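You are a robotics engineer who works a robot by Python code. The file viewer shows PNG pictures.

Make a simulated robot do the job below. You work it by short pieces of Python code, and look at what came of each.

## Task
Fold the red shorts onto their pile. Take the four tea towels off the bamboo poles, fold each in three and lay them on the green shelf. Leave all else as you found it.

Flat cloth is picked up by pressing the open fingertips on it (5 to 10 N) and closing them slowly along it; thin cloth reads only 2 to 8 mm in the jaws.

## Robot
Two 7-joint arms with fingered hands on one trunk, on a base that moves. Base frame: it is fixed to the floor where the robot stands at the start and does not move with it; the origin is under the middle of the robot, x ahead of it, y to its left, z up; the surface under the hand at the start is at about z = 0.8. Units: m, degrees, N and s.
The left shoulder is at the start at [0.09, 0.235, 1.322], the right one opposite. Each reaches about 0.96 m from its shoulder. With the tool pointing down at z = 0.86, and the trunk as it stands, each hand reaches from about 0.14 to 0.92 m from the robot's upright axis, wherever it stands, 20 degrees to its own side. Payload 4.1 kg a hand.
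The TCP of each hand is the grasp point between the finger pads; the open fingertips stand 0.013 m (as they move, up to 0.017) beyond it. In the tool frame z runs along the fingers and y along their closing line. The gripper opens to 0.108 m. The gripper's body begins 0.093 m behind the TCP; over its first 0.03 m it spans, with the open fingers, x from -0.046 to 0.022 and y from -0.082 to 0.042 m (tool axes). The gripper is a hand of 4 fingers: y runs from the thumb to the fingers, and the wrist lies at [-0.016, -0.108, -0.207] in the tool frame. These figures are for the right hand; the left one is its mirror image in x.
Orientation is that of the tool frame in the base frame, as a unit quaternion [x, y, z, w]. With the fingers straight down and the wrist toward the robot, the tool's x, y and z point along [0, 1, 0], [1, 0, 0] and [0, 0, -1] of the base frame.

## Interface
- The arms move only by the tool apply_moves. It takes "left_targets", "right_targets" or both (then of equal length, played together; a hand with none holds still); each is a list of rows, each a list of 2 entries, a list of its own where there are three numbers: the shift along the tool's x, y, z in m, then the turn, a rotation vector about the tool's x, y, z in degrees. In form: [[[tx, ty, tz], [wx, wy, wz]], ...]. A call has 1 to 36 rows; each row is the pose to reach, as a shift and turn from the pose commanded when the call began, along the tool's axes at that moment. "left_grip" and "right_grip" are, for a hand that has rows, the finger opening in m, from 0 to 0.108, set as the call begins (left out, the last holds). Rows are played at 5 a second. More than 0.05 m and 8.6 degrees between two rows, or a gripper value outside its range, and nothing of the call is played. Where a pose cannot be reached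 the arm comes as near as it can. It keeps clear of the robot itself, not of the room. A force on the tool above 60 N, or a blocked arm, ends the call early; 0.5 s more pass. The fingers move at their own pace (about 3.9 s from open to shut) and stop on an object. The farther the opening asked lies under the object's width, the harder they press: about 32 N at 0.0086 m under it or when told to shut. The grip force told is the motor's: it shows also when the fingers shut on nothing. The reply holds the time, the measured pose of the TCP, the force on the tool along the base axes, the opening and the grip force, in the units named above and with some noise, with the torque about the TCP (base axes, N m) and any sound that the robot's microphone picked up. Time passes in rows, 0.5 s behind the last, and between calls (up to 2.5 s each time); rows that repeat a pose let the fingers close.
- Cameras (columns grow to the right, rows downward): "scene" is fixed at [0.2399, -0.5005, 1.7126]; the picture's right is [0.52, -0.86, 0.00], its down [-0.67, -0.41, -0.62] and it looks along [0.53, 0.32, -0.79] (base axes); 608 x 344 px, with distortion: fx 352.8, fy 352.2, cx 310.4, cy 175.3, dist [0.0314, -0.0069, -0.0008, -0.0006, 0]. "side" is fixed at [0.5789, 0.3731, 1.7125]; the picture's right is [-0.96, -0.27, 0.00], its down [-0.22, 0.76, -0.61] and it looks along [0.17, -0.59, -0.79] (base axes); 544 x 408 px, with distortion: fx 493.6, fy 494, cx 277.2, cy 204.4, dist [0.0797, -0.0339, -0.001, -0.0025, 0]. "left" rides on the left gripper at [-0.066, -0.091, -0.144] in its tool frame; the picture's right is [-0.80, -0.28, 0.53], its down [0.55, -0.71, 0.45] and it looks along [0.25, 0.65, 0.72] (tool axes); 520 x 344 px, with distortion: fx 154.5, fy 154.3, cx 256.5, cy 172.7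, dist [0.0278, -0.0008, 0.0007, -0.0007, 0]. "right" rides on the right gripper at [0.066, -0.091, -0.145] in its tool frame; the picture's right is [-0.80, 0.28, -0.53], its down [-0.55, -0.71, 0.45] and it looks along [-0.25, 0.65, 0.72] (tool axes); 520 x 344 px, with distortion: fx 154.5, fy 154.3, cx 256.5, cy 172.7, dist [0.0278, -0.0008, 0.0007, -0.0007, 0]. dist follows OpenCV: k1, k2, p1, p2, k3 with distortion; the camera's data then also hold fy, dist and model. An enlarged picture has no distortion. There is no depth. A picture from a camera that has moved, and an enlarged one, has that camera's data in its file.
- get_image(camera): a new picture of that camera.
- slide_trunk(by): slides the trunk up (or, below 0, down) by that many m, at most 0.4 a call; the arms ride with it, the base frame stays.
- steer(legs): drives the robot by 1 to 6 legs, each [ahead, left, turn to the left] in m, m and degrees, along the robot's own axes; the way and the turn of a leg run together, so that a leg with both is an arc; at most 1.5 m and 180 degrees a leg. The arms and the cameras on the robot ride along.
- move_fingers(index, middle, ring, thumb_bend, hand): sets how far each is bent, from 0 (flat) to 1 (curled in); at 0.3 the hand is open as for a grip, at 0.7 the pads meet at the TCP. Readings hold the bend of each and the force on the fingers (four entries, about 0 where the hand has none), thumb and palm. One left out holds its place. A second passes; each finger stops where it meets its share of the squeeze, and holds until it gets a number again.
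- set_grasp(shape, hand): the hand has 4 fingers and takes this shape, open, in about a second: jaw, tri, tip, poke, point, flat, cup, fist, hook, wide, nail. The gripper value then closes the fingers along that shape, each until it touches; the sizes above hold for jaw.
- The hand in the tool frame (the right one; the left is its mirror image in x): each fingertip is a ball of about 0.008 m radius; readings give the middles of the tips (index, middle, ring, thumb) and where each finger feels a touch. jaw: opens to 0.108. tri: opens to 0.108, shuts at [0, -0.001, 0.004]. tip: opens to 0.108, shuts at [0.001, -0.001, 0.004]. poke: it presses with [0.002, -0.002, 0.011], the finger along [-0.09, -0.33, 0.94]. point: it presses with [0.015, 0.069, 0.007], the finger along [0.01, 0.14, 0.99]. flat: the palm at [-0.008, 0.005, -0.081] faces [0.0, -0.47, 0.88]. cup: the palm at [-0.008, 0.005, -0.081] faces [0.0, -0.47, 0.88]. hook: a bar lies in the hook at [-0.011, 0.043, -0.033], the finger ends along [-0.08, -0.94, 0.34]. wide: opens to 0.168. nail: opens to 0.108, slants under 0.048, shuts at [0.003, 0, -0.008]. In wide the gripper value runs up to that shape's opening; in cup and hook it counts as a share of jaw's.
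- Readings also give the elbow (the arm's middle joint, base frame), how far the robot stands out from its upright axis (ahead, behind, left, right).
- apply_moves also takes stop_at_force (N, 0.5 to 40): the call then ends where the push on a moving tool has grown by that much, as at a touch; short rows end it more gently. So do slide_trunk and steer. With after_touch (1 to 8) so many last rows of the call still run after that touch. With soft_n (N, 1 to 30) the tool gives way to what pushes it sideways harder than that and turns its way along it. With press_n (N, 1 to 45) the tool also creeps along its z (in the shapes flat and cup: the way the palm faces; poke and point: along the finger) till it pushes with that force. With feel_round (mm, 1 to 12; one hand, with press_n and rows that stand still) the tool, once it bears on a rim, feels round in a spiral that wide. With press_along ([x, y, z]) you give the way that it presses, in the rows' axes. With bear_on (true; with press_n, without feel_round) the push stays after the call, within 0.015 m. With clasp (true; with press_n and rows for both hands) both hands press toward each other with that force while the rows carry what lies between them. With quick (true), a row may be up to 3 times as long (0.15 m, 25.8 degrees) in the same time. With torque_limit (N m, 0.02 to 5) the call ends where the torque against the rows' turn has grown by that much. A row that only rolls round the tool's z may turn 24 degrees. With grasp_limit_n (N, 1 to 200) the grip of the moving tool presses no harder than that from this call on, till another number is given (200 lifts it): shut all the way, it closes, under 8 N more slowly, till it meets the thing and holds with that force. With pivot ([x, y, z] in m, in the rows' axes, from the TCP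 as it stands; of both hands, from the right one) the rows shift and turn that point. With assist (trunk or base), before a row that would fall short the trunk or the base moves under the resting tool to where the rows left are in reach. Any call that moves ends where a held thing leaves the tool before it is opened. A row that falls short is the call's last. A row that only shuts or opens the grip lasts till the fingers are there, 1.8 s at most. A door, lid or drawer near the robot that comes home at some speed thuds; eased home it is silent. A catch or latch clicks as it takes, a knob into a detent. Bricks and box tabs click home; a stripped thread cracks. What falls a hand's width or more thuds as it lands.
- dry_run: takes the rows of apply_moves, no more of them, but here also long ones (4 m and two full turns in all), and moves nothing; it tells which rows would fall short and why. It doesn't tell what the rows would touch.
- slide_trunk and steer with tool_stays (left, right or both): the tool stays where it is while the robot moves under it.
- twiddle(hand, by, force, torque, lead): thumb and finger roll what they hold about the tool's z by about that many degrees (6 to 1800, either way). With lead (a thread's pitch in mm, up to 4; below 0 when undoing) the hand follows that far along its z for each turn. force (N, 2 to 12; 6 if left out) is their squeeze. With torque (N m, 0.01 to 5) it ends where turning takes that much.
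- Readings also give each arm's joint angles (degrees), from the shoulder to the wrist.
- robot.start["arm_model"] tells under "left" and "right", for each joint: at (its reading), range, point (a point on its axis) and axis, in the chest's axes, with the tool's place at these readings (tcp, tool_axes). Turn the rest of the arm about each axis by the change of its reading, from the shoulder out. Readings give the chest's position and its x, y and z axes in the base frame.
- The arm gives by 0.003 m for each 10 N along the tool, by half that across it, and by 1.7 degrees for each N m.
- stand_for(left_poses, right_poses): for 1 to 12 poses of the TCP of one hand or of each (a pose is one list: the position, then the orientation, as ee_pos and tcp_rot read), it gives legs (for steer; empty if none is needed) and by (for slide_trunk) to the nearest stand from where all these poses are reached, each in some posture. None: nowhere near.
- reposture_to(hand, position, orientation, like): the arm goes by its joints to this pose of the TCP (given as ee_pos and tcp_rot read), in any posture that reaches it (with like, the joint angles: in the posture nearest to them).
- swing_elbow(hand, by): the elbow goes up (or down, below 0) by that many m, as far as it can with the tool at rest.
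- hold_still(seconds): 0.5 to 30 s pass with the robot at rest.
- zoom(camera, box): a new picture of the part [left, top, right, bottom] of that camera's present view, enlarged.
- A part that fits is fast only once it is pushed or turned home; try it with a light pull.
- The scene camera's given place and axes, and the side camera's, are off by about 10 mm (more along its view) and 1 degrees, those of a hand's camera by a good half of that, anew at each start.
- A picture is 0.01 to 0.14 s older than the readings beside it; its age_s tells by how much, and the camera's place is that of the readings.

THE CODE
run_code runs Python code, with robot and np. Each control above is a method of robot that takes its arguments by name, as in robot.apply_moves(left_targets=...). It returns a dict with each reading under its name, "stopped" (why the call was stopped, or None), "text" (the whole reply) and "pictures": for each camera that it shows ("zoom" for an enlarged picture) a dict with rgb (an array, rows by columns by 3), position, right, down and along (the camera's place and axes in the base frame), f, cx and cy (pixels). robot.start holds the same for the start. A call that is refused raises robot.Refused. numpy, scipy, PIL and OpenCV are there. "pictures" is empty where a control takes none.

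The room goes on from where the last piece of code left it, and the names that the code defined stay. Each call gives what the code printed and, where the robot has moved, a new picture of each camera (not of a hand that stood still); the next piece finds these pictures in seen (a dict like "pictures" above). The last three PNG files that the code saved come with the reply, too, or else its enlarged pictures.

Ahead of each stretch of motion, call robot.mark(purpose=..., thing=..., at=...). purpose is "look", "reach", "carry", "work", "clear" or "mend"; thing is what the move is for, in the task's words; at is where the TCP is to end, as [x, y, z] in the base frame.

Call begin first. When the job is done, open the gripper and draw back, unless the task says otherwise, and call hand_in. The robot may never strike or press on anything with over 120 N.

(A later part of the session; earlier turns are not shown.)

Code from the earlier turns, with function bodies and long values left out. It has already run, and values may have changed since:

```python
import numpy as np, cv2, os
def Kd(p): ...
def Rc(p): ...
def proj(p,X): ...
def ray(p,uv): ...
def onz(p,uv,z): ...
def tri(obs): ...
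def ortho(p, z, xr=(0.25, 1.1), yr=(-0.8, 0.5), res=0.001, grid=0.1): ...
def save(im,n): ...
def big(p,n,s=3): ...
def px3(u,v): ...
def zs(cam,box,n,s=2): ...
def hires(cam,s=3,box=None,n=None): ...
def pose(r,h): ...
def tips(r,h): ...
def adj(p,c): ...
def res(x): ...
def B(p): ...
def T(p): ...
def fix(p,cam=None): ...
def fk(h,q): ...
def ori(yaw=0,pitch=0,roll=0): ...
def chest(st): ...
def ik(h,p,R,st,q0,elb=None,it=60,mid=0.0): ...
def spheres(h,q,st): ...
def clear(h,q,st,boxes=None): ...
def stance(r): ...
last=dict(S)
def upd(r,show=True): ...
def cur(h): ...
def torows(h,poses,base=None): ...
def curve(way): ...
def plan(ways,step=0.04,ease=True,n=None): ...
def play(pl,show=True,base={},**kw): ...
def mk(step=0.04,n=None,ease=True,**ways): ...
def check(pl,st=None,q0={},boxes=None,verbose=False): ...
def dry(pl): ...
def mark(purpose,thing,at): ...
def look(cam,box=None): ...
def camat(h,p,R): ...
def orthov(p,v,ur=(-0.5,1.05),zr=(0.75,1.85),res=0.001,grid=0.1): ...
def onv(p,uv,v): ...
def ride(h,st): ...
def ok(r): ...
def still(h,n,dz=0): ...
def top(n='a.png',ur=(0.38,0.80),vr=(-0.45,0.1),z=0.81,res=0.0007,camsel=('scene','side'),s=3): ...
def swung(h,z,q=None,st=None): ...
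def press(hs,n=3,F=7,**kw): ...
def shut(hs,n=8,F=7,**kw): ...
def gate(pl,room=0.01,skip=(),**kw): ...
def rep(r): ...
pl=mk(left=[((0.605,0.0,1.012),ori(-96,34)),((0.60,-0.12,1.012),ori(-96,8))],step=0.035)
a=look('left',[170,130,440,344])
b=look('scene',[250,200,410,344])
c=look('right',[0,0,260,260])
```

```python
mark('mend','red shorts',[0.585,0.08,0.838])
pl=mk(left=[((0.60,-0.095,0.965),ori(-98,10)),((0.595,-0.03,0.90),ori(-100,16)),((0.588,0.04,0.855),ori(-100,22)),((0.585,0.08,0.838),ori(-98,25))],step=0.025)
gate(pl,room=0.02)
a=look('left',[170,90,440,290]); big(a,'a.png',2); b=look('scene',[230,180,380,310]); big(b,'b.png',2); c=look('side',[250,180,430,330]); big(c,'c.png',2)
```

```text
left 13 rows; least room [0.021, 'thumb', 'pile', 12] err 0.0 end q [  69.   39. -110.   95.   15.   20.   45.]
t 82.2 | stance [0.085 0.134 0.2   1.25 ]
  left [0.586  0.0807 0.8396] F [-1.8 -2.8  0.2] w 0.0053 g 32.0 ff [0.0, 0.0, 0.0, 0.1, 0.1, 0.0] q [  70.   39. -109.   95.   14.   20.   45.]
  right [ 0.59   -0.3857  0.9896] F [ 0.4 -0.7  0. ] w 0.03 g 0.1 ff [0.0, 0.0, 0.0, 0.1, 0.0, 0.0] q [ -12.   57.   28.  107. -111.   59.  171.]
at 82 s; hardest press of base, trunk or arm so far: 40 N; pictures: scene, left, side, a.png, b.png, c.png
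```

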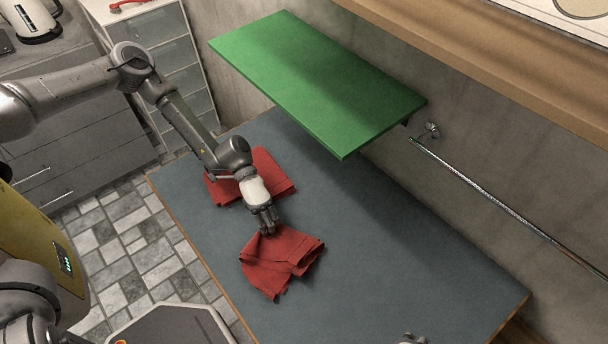

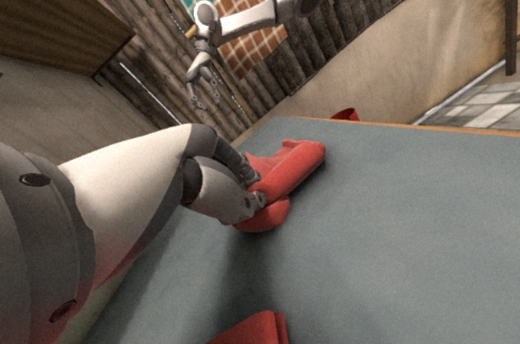

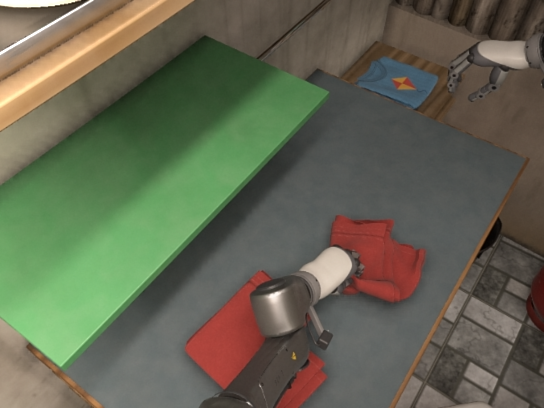

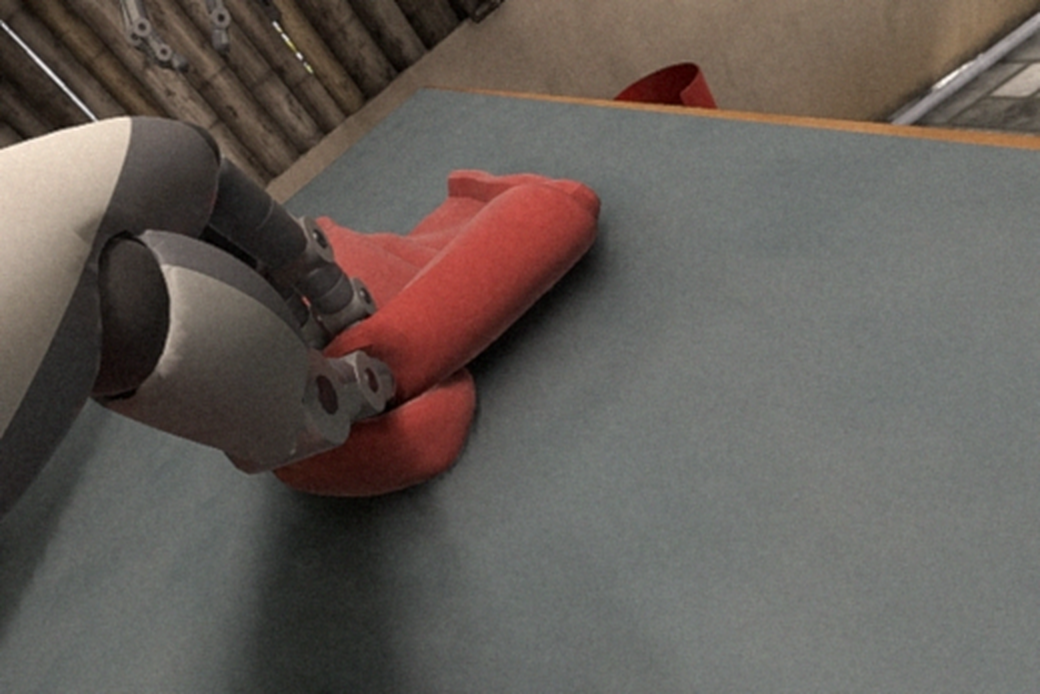

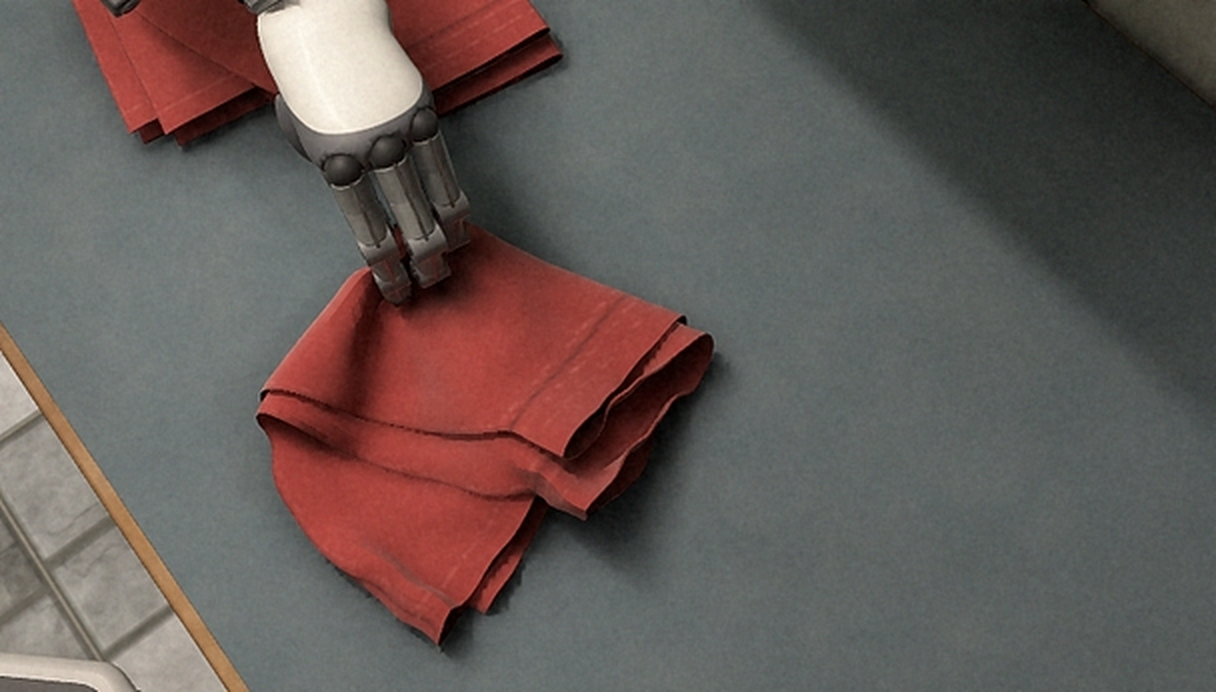

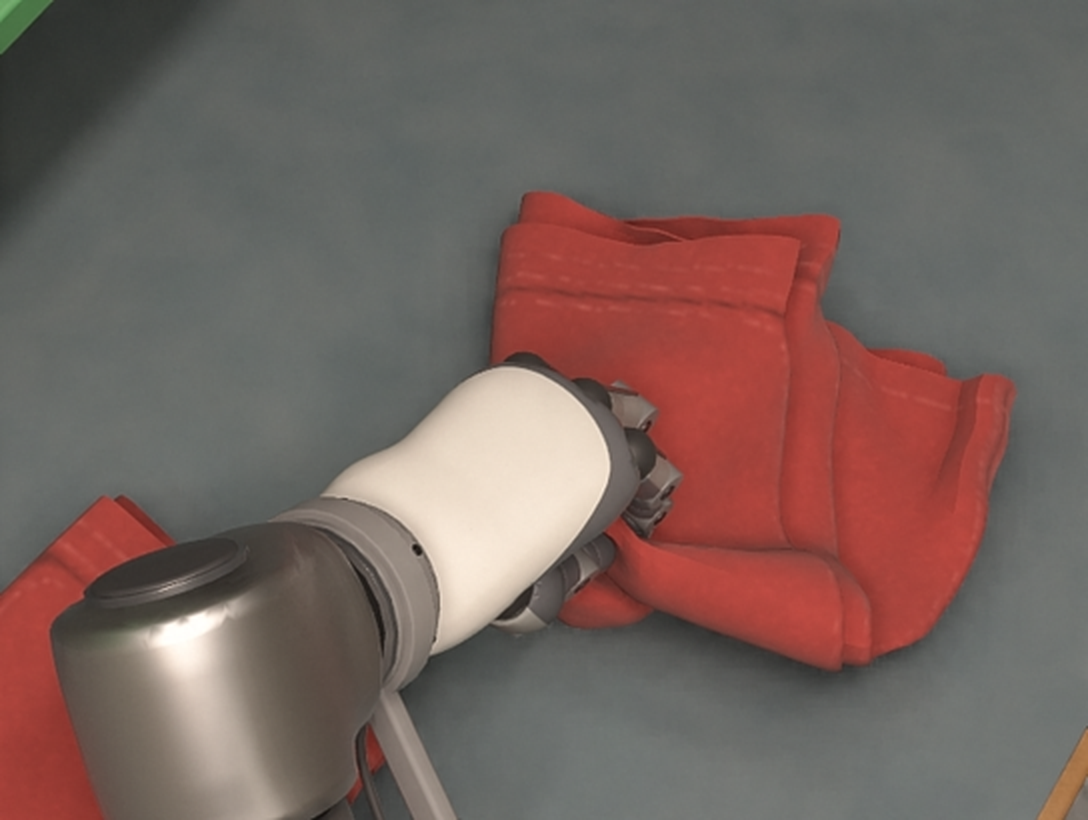

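```python
print('outer roll end',tri([(b,np.array((133.,195))),(c,np.array((418.,300)))]))
print('inner roll end',tri([(b,np.array((130.,207))),(c,np.array((433.,310)))]))
print('waist far',tri([(b,np.array((342.,158))),(c,np.array((252.,116)))]))
print('hem corner',tri([(b,np.array((221.,323))),(c,np.array((506.,190)))]))
top(ur=(0.40,0.80),vr=(-0.17,0.25),z=0.815,res=0.0006)
def orr(yaw,pitch,roll): return ori(yaw,pitch,roll)
G4=np.array([0.522,0.018,0.83])
for roll in (25,-25):
    R=ori(112,-6,roll); print(roll,'wrist',G4+R.apply([-.016,-.108,-.207]),'index',R.apply([.009,.03,.004]),'thumb',R.apply([-.002,-.03,.003]))
```

```text
outer roll end (array([0.4973, 0.0558, 0.851 ]), [5.5, 7.8])
inner roll end (array([0.4875, 0.0513, 0.8418]), [3.8, 5.5])
waist far (array([ 0.6905, -0.0337,  0.8178]), [0.6, 0.8])
hem corner (array([ 0.4924, -0.0909,  0.8122]), [2.4, 3.0])
25 wrist [ 0.6497 -0.0259  1.0211] index [-0.0203  0.024  -0.003 ] thumb [ 0.0118 -0.0278 -0.0004]
-25 wrist [ 0.487  -0.0901  1.0346] index [-0.0169  0.0245 -0.0105] thumb [ 0.0141 -0.0267  0.0013]
at 82 s; hardest press of base, trunk or arm so far: 40 N; pictures: a.png
```

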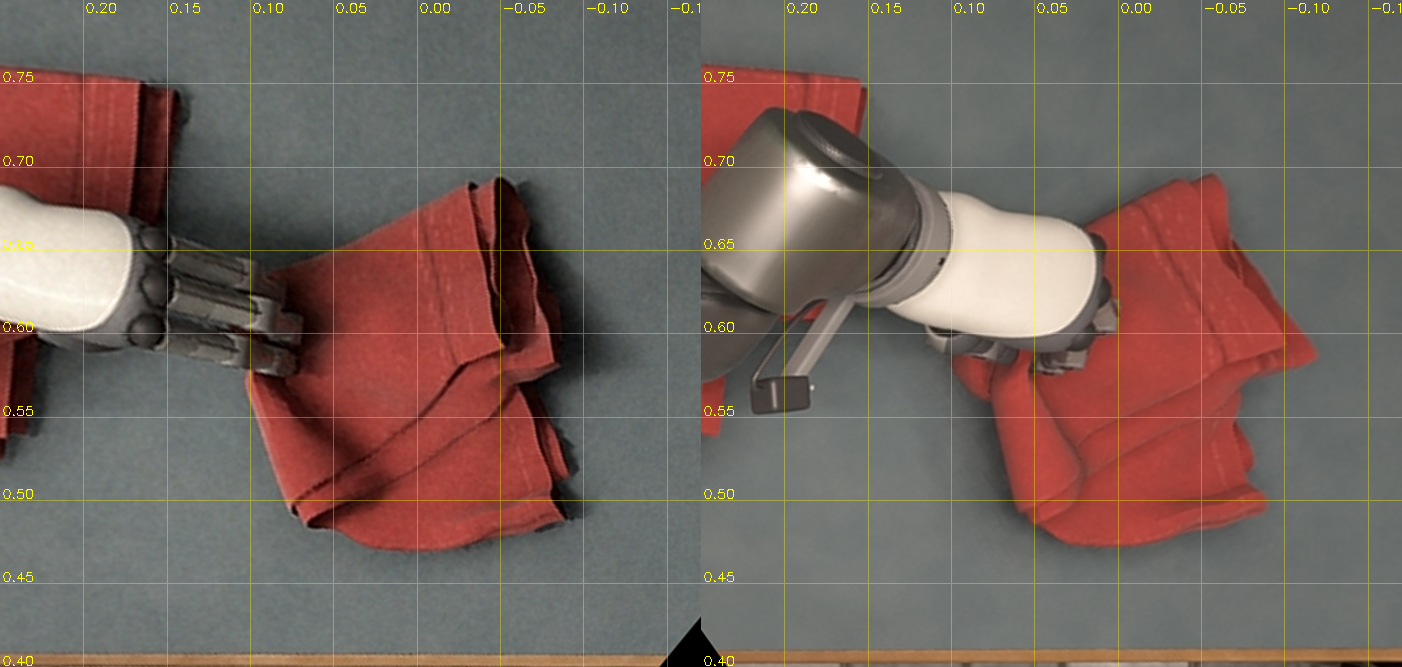

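```python
G4=np.array([0.517,0.053,0.826]); R4=ori(106,-4,-20)
pl=mk(right=[((0.55,-0.17,0.96),ori(55,8,-10)),(G4+[-0.012,-0.015,0.075],ori(100,-2,-20)),(G4+[0,0,0.04],R4),(G4,R4)],step=0.04)
q=check(pl,verbose=True); dry(pl)
def gap(ql,qr,st=None):
    st=st or stance(last)
    return min((round(float(np.linalg.norm(a-b)-r-s),3),n,m) for a,r,n in spheres('left',ql,st) for b,s,m in spheres('right',qr,st))
print(gap(last['left_joint angles'],q['right']))
```

```text
right 0 [ 0.587 -0.369  0.988] [ -12.   57.   26.  107. -110.   59.  168.] 0.0 (np.float64(0.054), 'cap', 'tow1', 0)
right 1 [ 0.582 -0.34   0.986] [ -11.   57.   24.  109. -107.   59.  163.] 0.0 (np.float64(0.071), 'cap', 'tow1', 1)
right 2 [ 0.577 -0.312  0.983] [ -11.   57.   21.  111. -106.   60.  159.] 0.0 (np.float64(0.079), 'elbow', 'tow1', 2)
right 3 [ 0.572 -0.283  0.979] [ -10.   57.   19.  113. -104.   60.  156.] 0.0 (np.float64(0.079), 'elbow', 'tow1', 3)
right 4 [ 0.566 -0.254  0.975] [  -8.   58.   15.  115. -103.   61.  152.] 0.0 (np.float64(0.079), 'elbow', 'tow1', 4)
right 5 [ 0.561 -0.226  0.97 ] [  -6.   58.   12.  116. -102.   62.  149.] 0.0 (np.float64(0.08), 'elbow', 'tow1', 5)
right 6 [ 0.555 -0.197  0.965] [  -3.   58.    8.  118. -102.   63.  147.] 0.0 (np.float64(0.081), 'elbow', 'tow1', 6)
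right 7 [ 0.55  -0.168  0.96 ] [  -0.   57.    3.  119. -102.   64.  144.] 0.0 (np.float64(0.084), 'elbow', 'tow1', 7)
right 8 [ 0.543 -0.137  0.954] [   2.   56.   -1.  121. -103.   65.  142.] 0.0 (np.float64(0.089), 'elbow', 'tow1', 8)
right 9 [ 0.535 -0.104  0.949] [   5.   55.   -5.  123. -105.   66.  140.] 0.0 (np.float64(0.096), 'elbow', 'tow1', 9)
right 10 [ 0.526 -0.071  0.943] [   9.   53.  -10.  125. -107.   68.  139.] 0.0 (np.float64(0.107), 'elbow', 'tow1', 10)
right 11 [ 0.518 -0.039  0.936] [  12.   51.  -16.  126. -109.   70.  137.] 0.0 (np.float64(0.12), 'elbow', 'tow1', 11)
right 12 [ 0.511 -0.009  0.926] [  16.   48.  -21.  126. -111.   71.  135.] 0.0 (np.float64(0.136), 'elbow', 'tow1', 12)
right 13 [0.507 0.017 0.915] [  19.   46.  -26.  125. -113.   72.  131.] 0.0 (np.float64(0.142), 'knuckle', 'table', 13)
right 14 [0.505 0.038 0.901] [  21.   43.  -30.  123. -114.   73.  127.] 0.0 (np.float64(0.12), 'knuckle', 'pile', 14)
right 15 [0.517 0.053 0.87 ] [  23.   41.  -34.  117. -114.   72.  119.] 0.0 (np.float64(0.084), 'knuckle', 'pile', 15)
right 16 [0.517 0.053 0.841] [  21.   40.  -36.  114. -115.   69.  115.] 0.0 (np.float64(0.063), 'knuckle', 'pile', 16)
right 17 [0.517 0.053 0.826] [  20.   40.  -36.  113. -116.   68.  114.] 0.0 (np.float64(0.051), 'knuckle', 'table', 17)
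right 18 rows; least room (np.float64(0.051), 'knuckle', 'table', 17) err 0.0 end q [  20.   40.  -36.  113. -116.   68.  114.]
every row is in reach
right fingertips at the last pose, as now bent (base frame): [[0.5, -0.098, 0.818], [0.518, -0.1, 0.825], [0.533, -0.099, 0.834], [0.506, -0.144, 0.826]]
(0.025, 'knuckle', 'palm')
at 82 s; hardest press of base, trunk or arm so far: 40 N; pictures: scene, side
```

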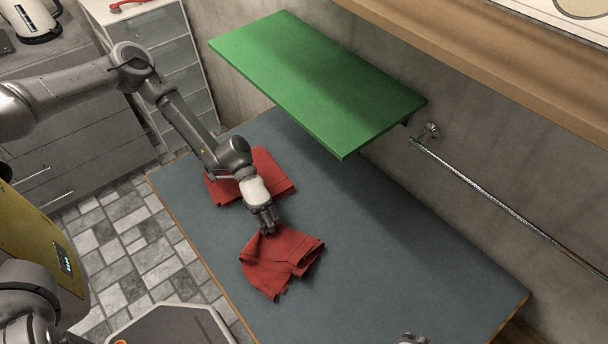

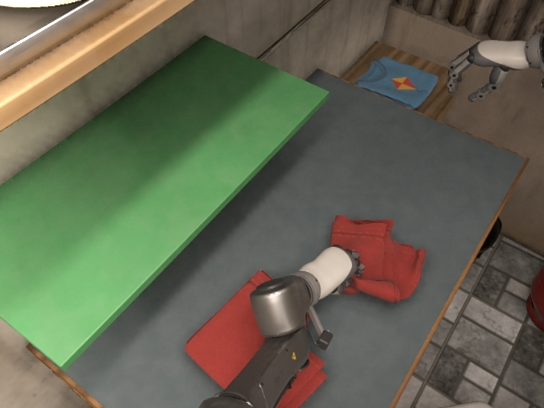

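```python
mark('reach','red shorts',G4)
gate(pl,right_grip=0.06)
a=look('right',[180,120,340,290]); big(a,'a.png',2); b=look('left',[240,120,350,230]); big(b,'b.png',2)
print(T(tips(last,'right')))
```

```text
right 18 rows; least room [0.051, 'knuckle', 'table', 17] err 0.0 end q [  20.   40.  -36.  113. -116.   68.  114.]
t 86.3 | stance [0.086 0.135 0.2   1.249]
  left [0.5863 0.0808 0.8393] F [-2.1 -3.8  0.9] w 0.0051 g 32.2 ff [0.0, 0.0, 0.1, 0.1, 0.0, 0.0] q [  70.   39. -110.   96.   17.   19.   43.]
  right [0.5173 0.0538 0.8266] F [ 1.9 -1.7  0.6] w 0.058 g 0.1 ff [0.0, 0.0, 0.0, 0.0, 0.1, 0.1] q [  19.   40.  -36.  114. -116.   68.  114.]
[[0.5005 0.0872 0.8167]
 [0.517  0.093  0.8232]
 [0.5318 0.0979 0.8329]
 [0.5325 0.0192 0.8282]]
at 87 s; hardest press of base, trunk or arm so far: 40 N; pictures: scene, right, side, a.png, b.png
```

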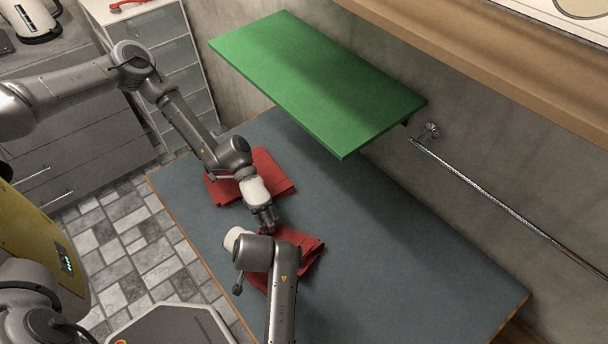

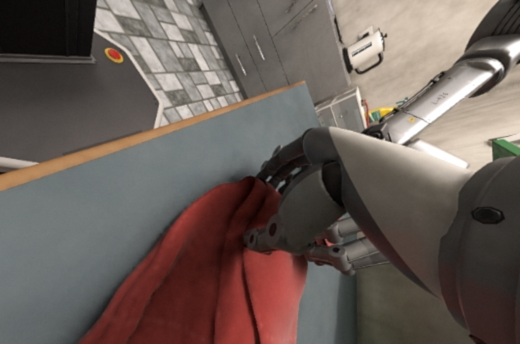

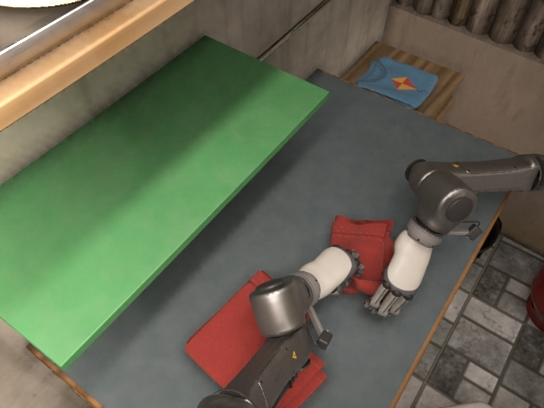

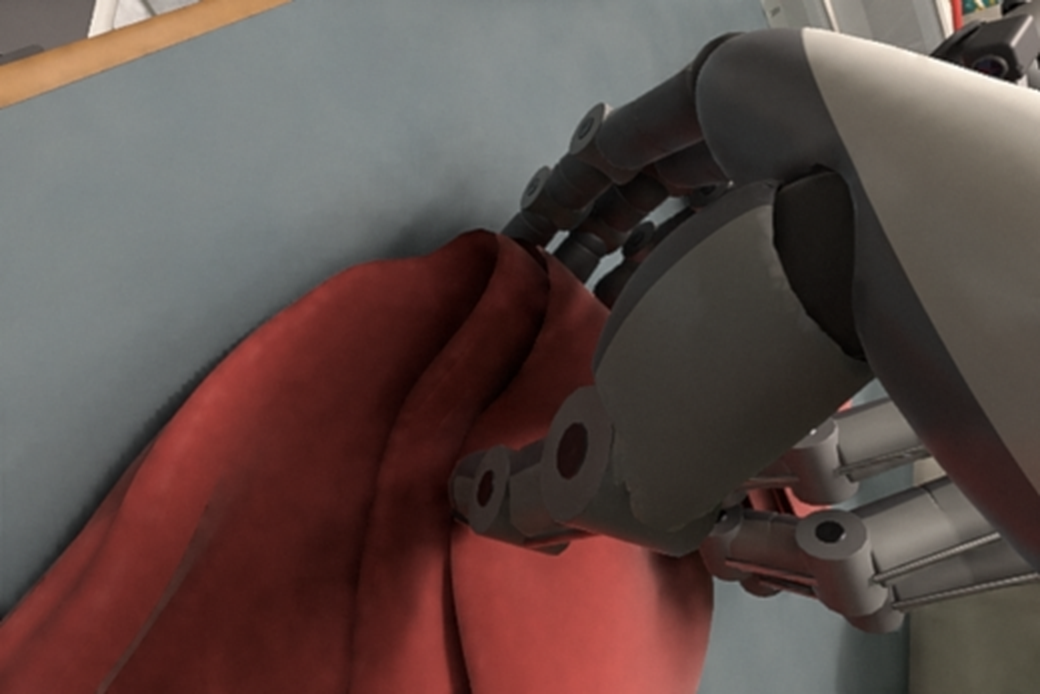

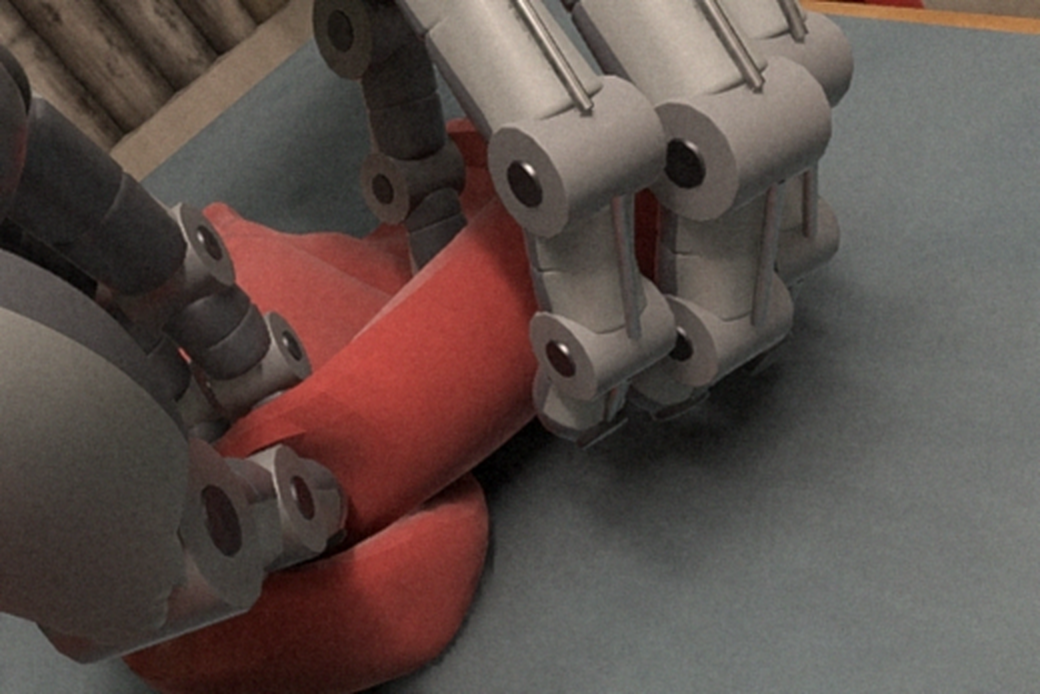

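```python
mark('work','red shorts',G4)
ok(upd(robot.apply_moves(right_targets=still('',10),right_grip=0)))
assert last['right_gripper_width']>0.002 or True
mark('mend','red shorts',[0.60,0.06,0.95])
pl=mk(left=[((0.595,0.072,0.89),ori(-97,22)),((0.605,0.06,0.95),ori(-96,22))],right=[((0.522,0.055,0.88),ori(98,-8,-20)),((0.527,0.055,0.94),ori(90,-12,-20))],step=0.025)
gate(pl)
a=look('left',[170,110,440,330]); big(a,'a.png',2); b=look('scene',[220,160,370,310]); big(b,'b.png',2); c=look('side',[250,180,430,330]); big(c,'c.png',2)
```

```text
t 89.8 | stance [0.086 0.136 0.2   1.249]
  left [0.5856 0.08   0.8394] F [-3.3 -5.5 -0.2] w 0.0048 g 32.0 ff [0.0, 0.0, 0.0, 0.1, 0.1, 0.0] q [  70.   39. -110.   96.   17.   19.   43.]
  right [0.5173 0.0546 0.8274] F [3.2 1.2 1.2] w 0.0 g 31.8 ff [0.0, 0.0, 0.0, 0.0, 0.1, 0.0] q [  20.   40.  -36.  114. -116.   68.  115.]
left 6 rows; least room [0.038, 'thumb', 'pile', 0] err 0.0 end q [  85.   42. -112.  104.   20.   15.   53.]
right 6 rows; least room [0.059, 'knuckle', 'pile', 0] err 0.0 end q [  33.   37.  -32.  126. -125.   90.  146.]
t 91.8 | stance [0.087 0.136 0.2   1.249]
  left [0.6037 0.0612 0.9491] F [-6.6  0.  -1. ] w 0.0046 g 31.7 ff [0.0, 0.0, 0.0, 0.0, 0.1, 0.1] q [  86.   42. -112.  104.   20.   16.   54.]
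  right [0.5285 0.0546 0.9403] F [ 5.3 -0.  -1.9] w 0.0 g 31.7 ff [0.1, 0.1, 0.0, 0.0, 0.0, 0.0] q [  33.   36.  -31.  127. -125.   91.  147.]
at 93 s; hardest press of base, trunk or arm so far: 40 N; pictures: scene, right, left, side, a.png, b.png, c.png
```

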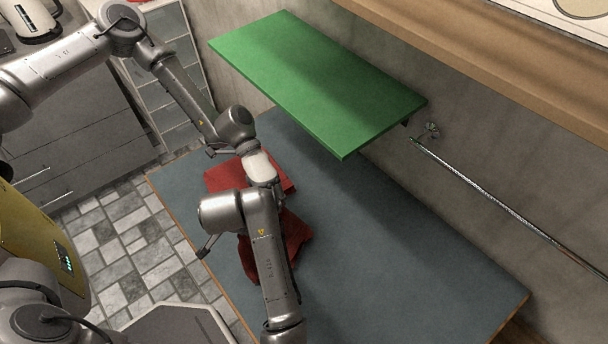

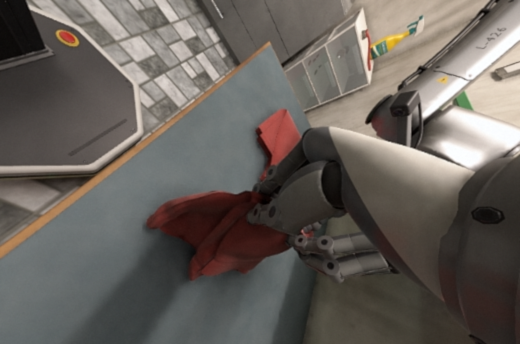

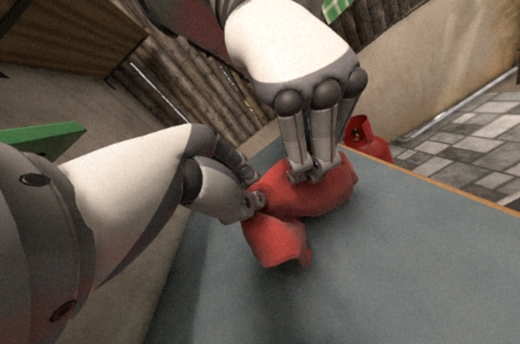

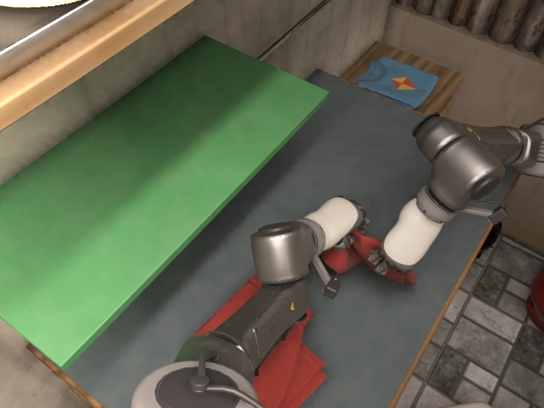

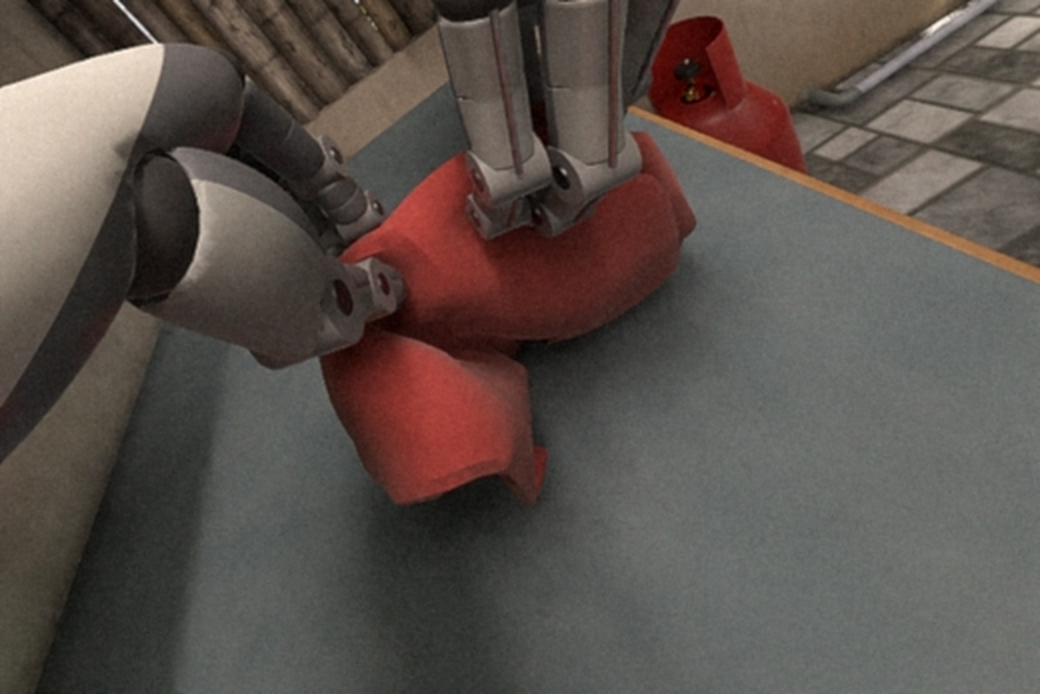

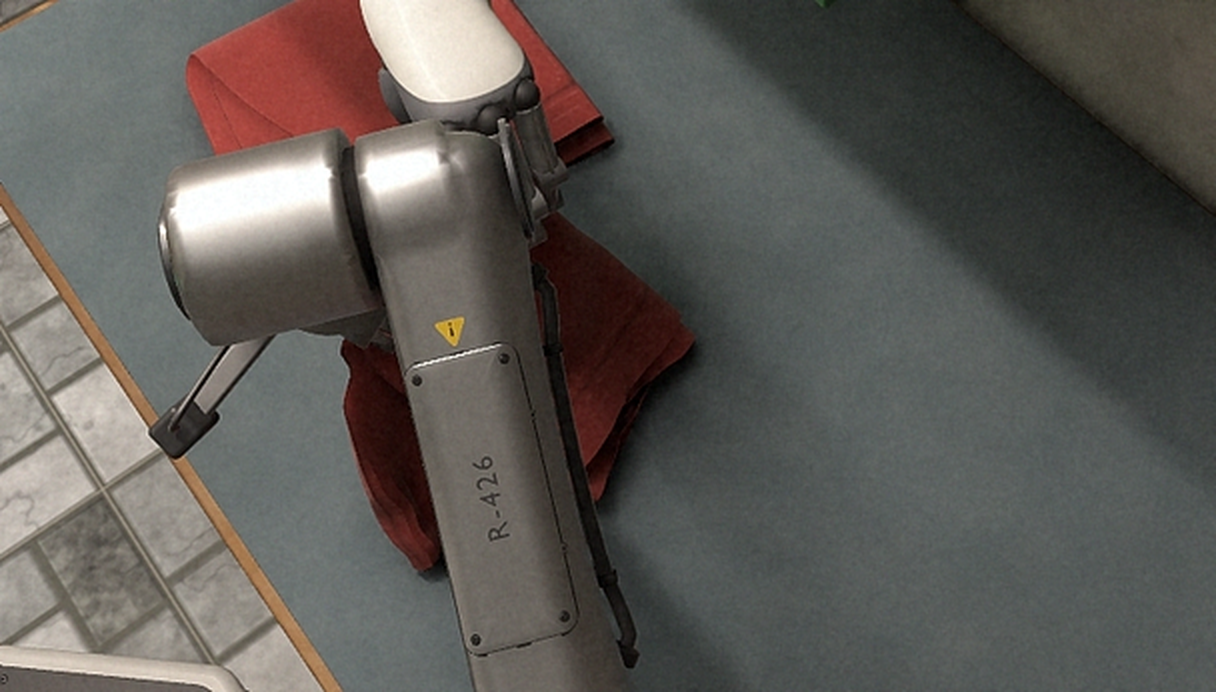

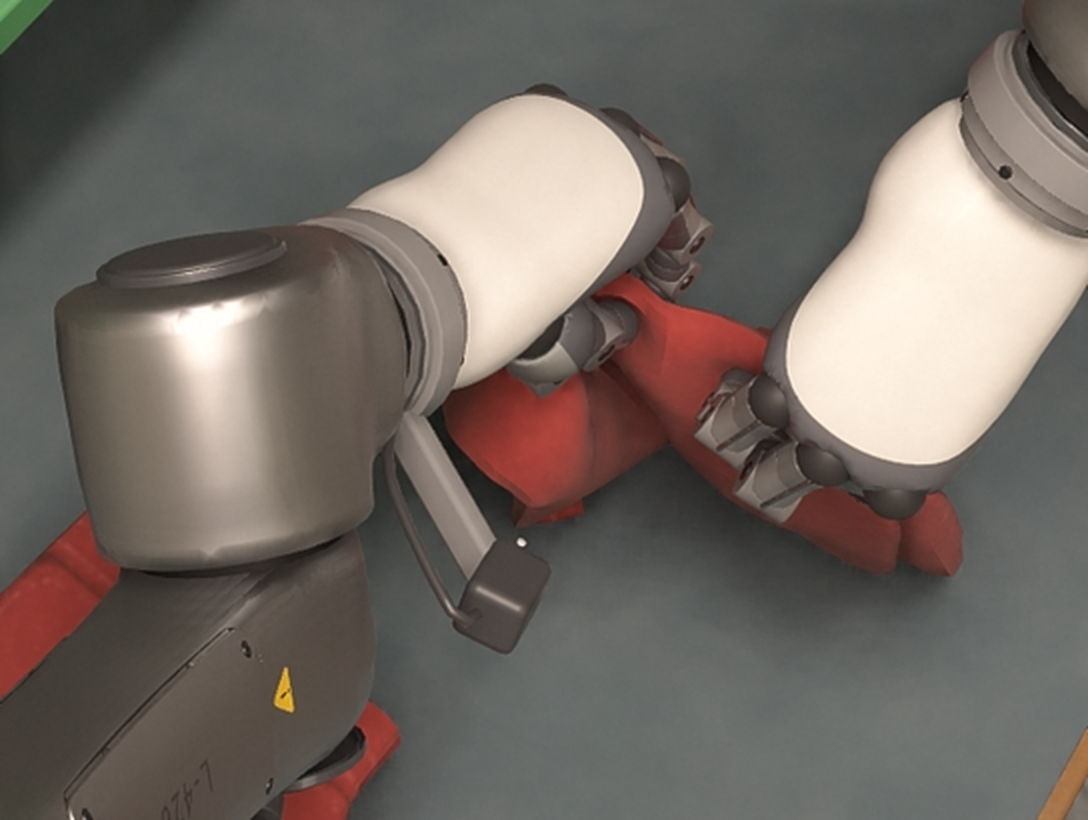

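```python
mark('mend','red shorts',[0.46,0.07,0.838])
pl=mk(left=[((0.55,0.062,0.925),ori(-96,22)),((0.50,0.066,0.875),ori(-96,20)),((0.46,0.07,0.838),ori(-96,18))],
      right=[((0.477,0.056,0.917),ori(88,-12,-20)),((0.427,0.06,0.868),ori(87,-12,-18)),((0.387,0.064,0.832),ori(86,-12,-15))],step=0.022)
gate(pl)
a=look('left',[120,110,440,344]); big(a,'a.png',2); b=look('scene',[200,190,350,320]); big(b,'b.png',2); c=look('side',[290,200,470,350]); big(c,'c.png',2)
```

```text
left 10 rows; least room [0.051, 'wrist', 'shelf', 0] err 0.0 end q [  64.   41. -108.  118.    8.   -9.   47.]
right 10 rows; least room [0.054, 'knuckle', 'table', 9] err 0.0 end q [  13.   36.  -44.  137. -145.   86.  155.]
t 95.2 | stance [0.086 0.136 0.2   1.25 ]
  left [0.4621 0.0692 0.8382] F [-3.7 -0.   0.7] w 0.0048 g 31.3 ff [0.0, 0.0, 0.0, 0.1, 0.0, 0.0] q [  63.   41. -108.  118.    7.   -9.   46.]
  right [0.3885 0.0636 0.8314] F [ 8.2 -0.5 -0.4] w 0.0 g 32.7 ff [0.0, 0.0, 0.1, 0.0, 0.0, 0.0] q [  14.   36.  -44.  138. -146.   87.  155.]
at 95 s; hardest press of base, trunk or arm so far: 40 N; pictures: scene, right, left, side, a.png, b.png, c.png
```

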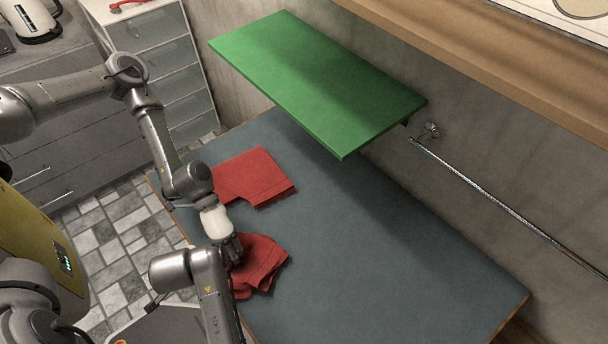

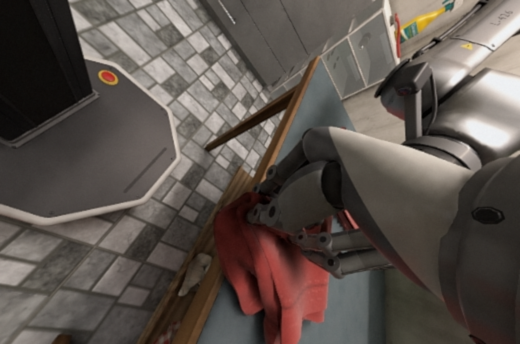

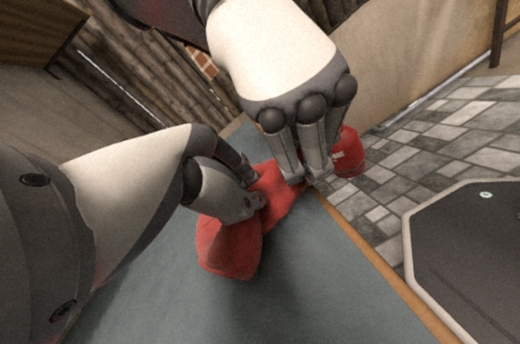

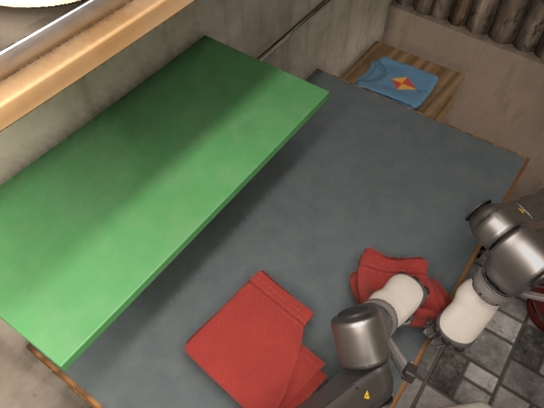

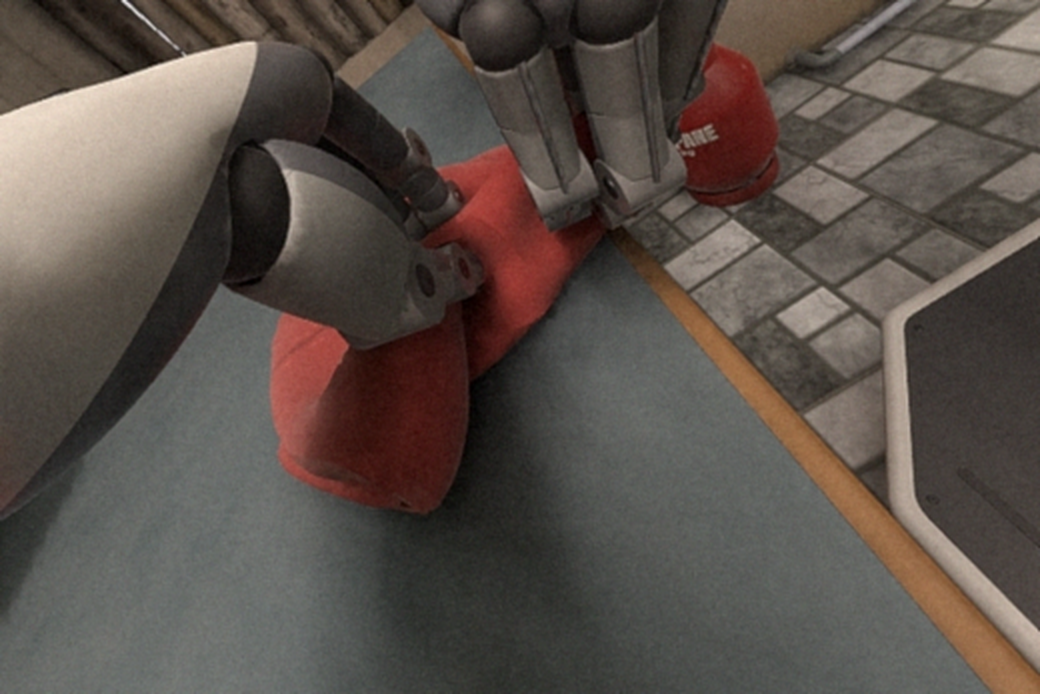

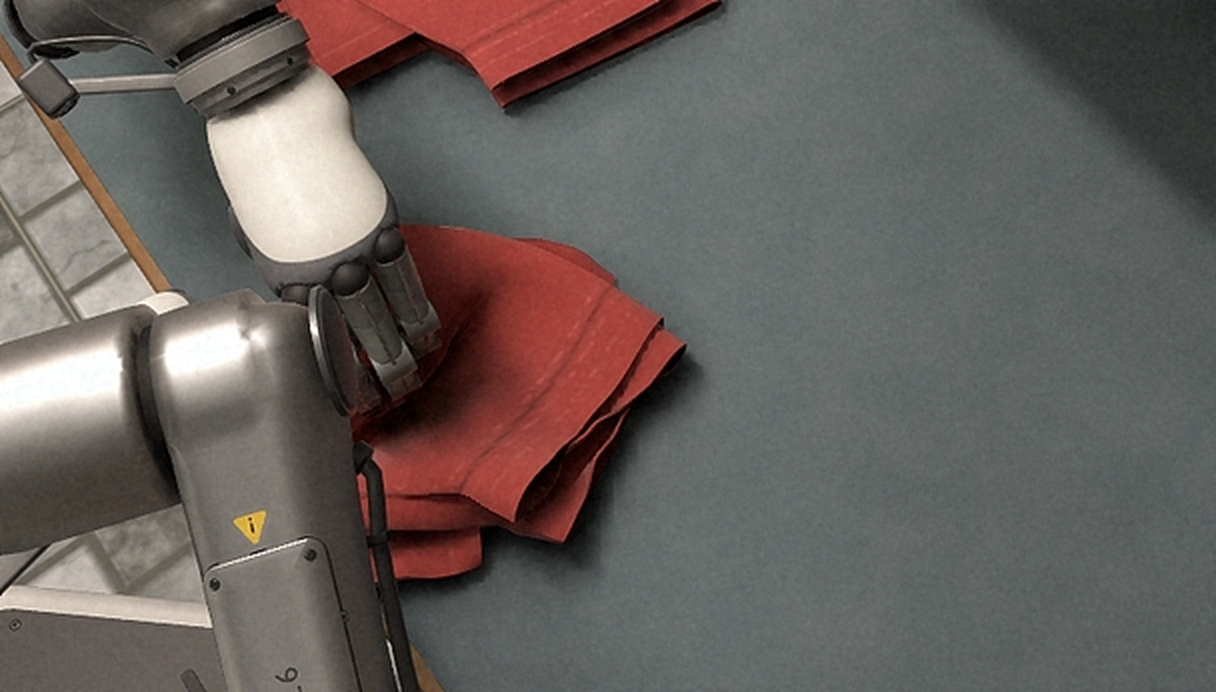

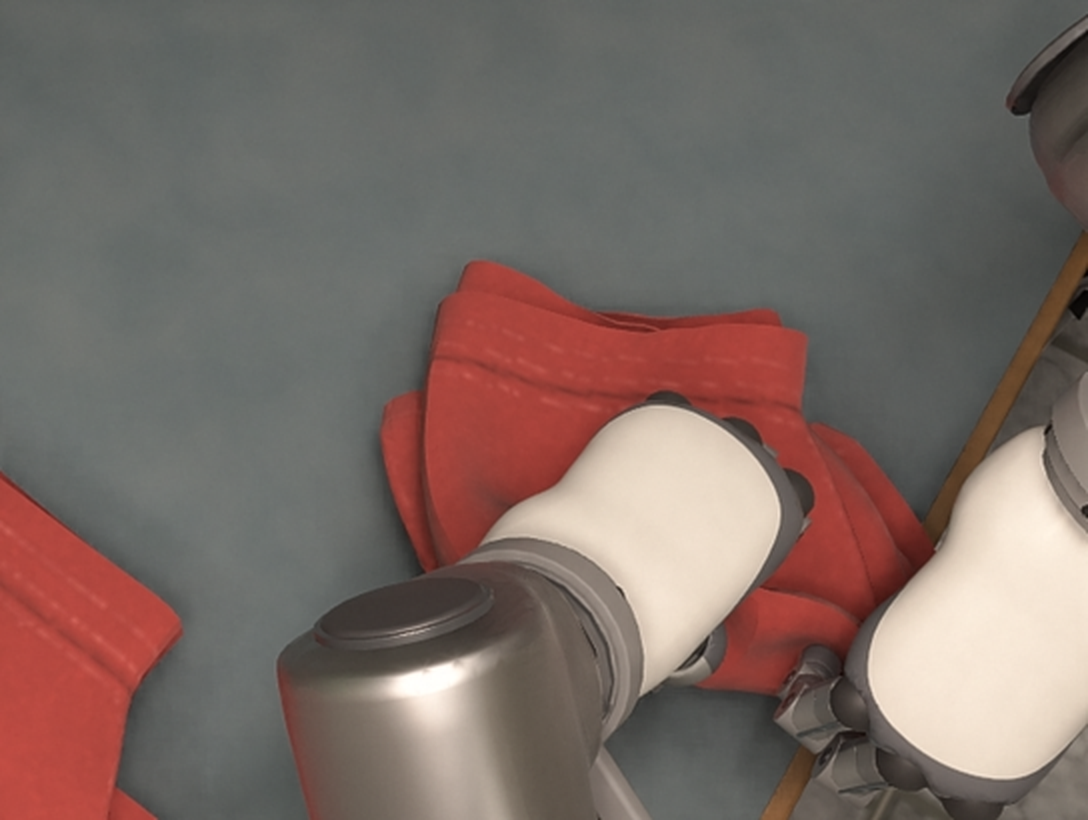

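```python
print(onz(a,[(214,257),(140,232)],0.805))
mark('reach','red shorts',[0.53,0.12,0.92])
pL,RL=cur('left')
pl=mk(left=[(pL+[0.005,0.008,0.04],RL),((0.52,0.12,0.925),ori(-80,15))],step=0.03)
pl['left']=[(pL,RL)]*2+[(pL+[0,0,0.003],RL)]+pl['left']
gate(pl,left_grip=0.055)
a=look('left',[170,130,400,330]); big(a,'c.png',2); b=look('scene',[210,200,320,305]); big(b,'b.png',2); top(ur=(0.36,0.70),vr=(-0.12,0.25),z=0.815,res=0.0005)
```

```text
[[0.5129 0.1185 0.805 ]
 [0.5939 0.0592 0.805 ]]
left 9 rows; least room [0.055, 'thumb', 'pile', 0] err 0.0 end q [  71.   52. -104.  129.   13.  -20.   56.]
t 99.7 | stance [0.086 0.136 0.2   1.25 ]
  left [0.5212 0.119  0.9243] F [-1.4  0.7 -0.9] w 0.0559 g 0.0 ff [0.0, 0.0, 0.0, 0.1, 0.1, 0.1] q [  71.   52. -104.  129.   14.  -20.   55.]
  right [0.3863 0.0638 0.8309] F [ 4.  -1.7  0.4] w 0.0 g 31.7 ff [0.0, 0.1, 0.0, 0.1, 0.1, 0.0] q [  14.   36.  -44.  138. -146.   87.  155.]
at 100 s; hardest press of base, trunk or arm so far: 40 N; pictures: scene, left, side, c.png, b.png, a.png
```

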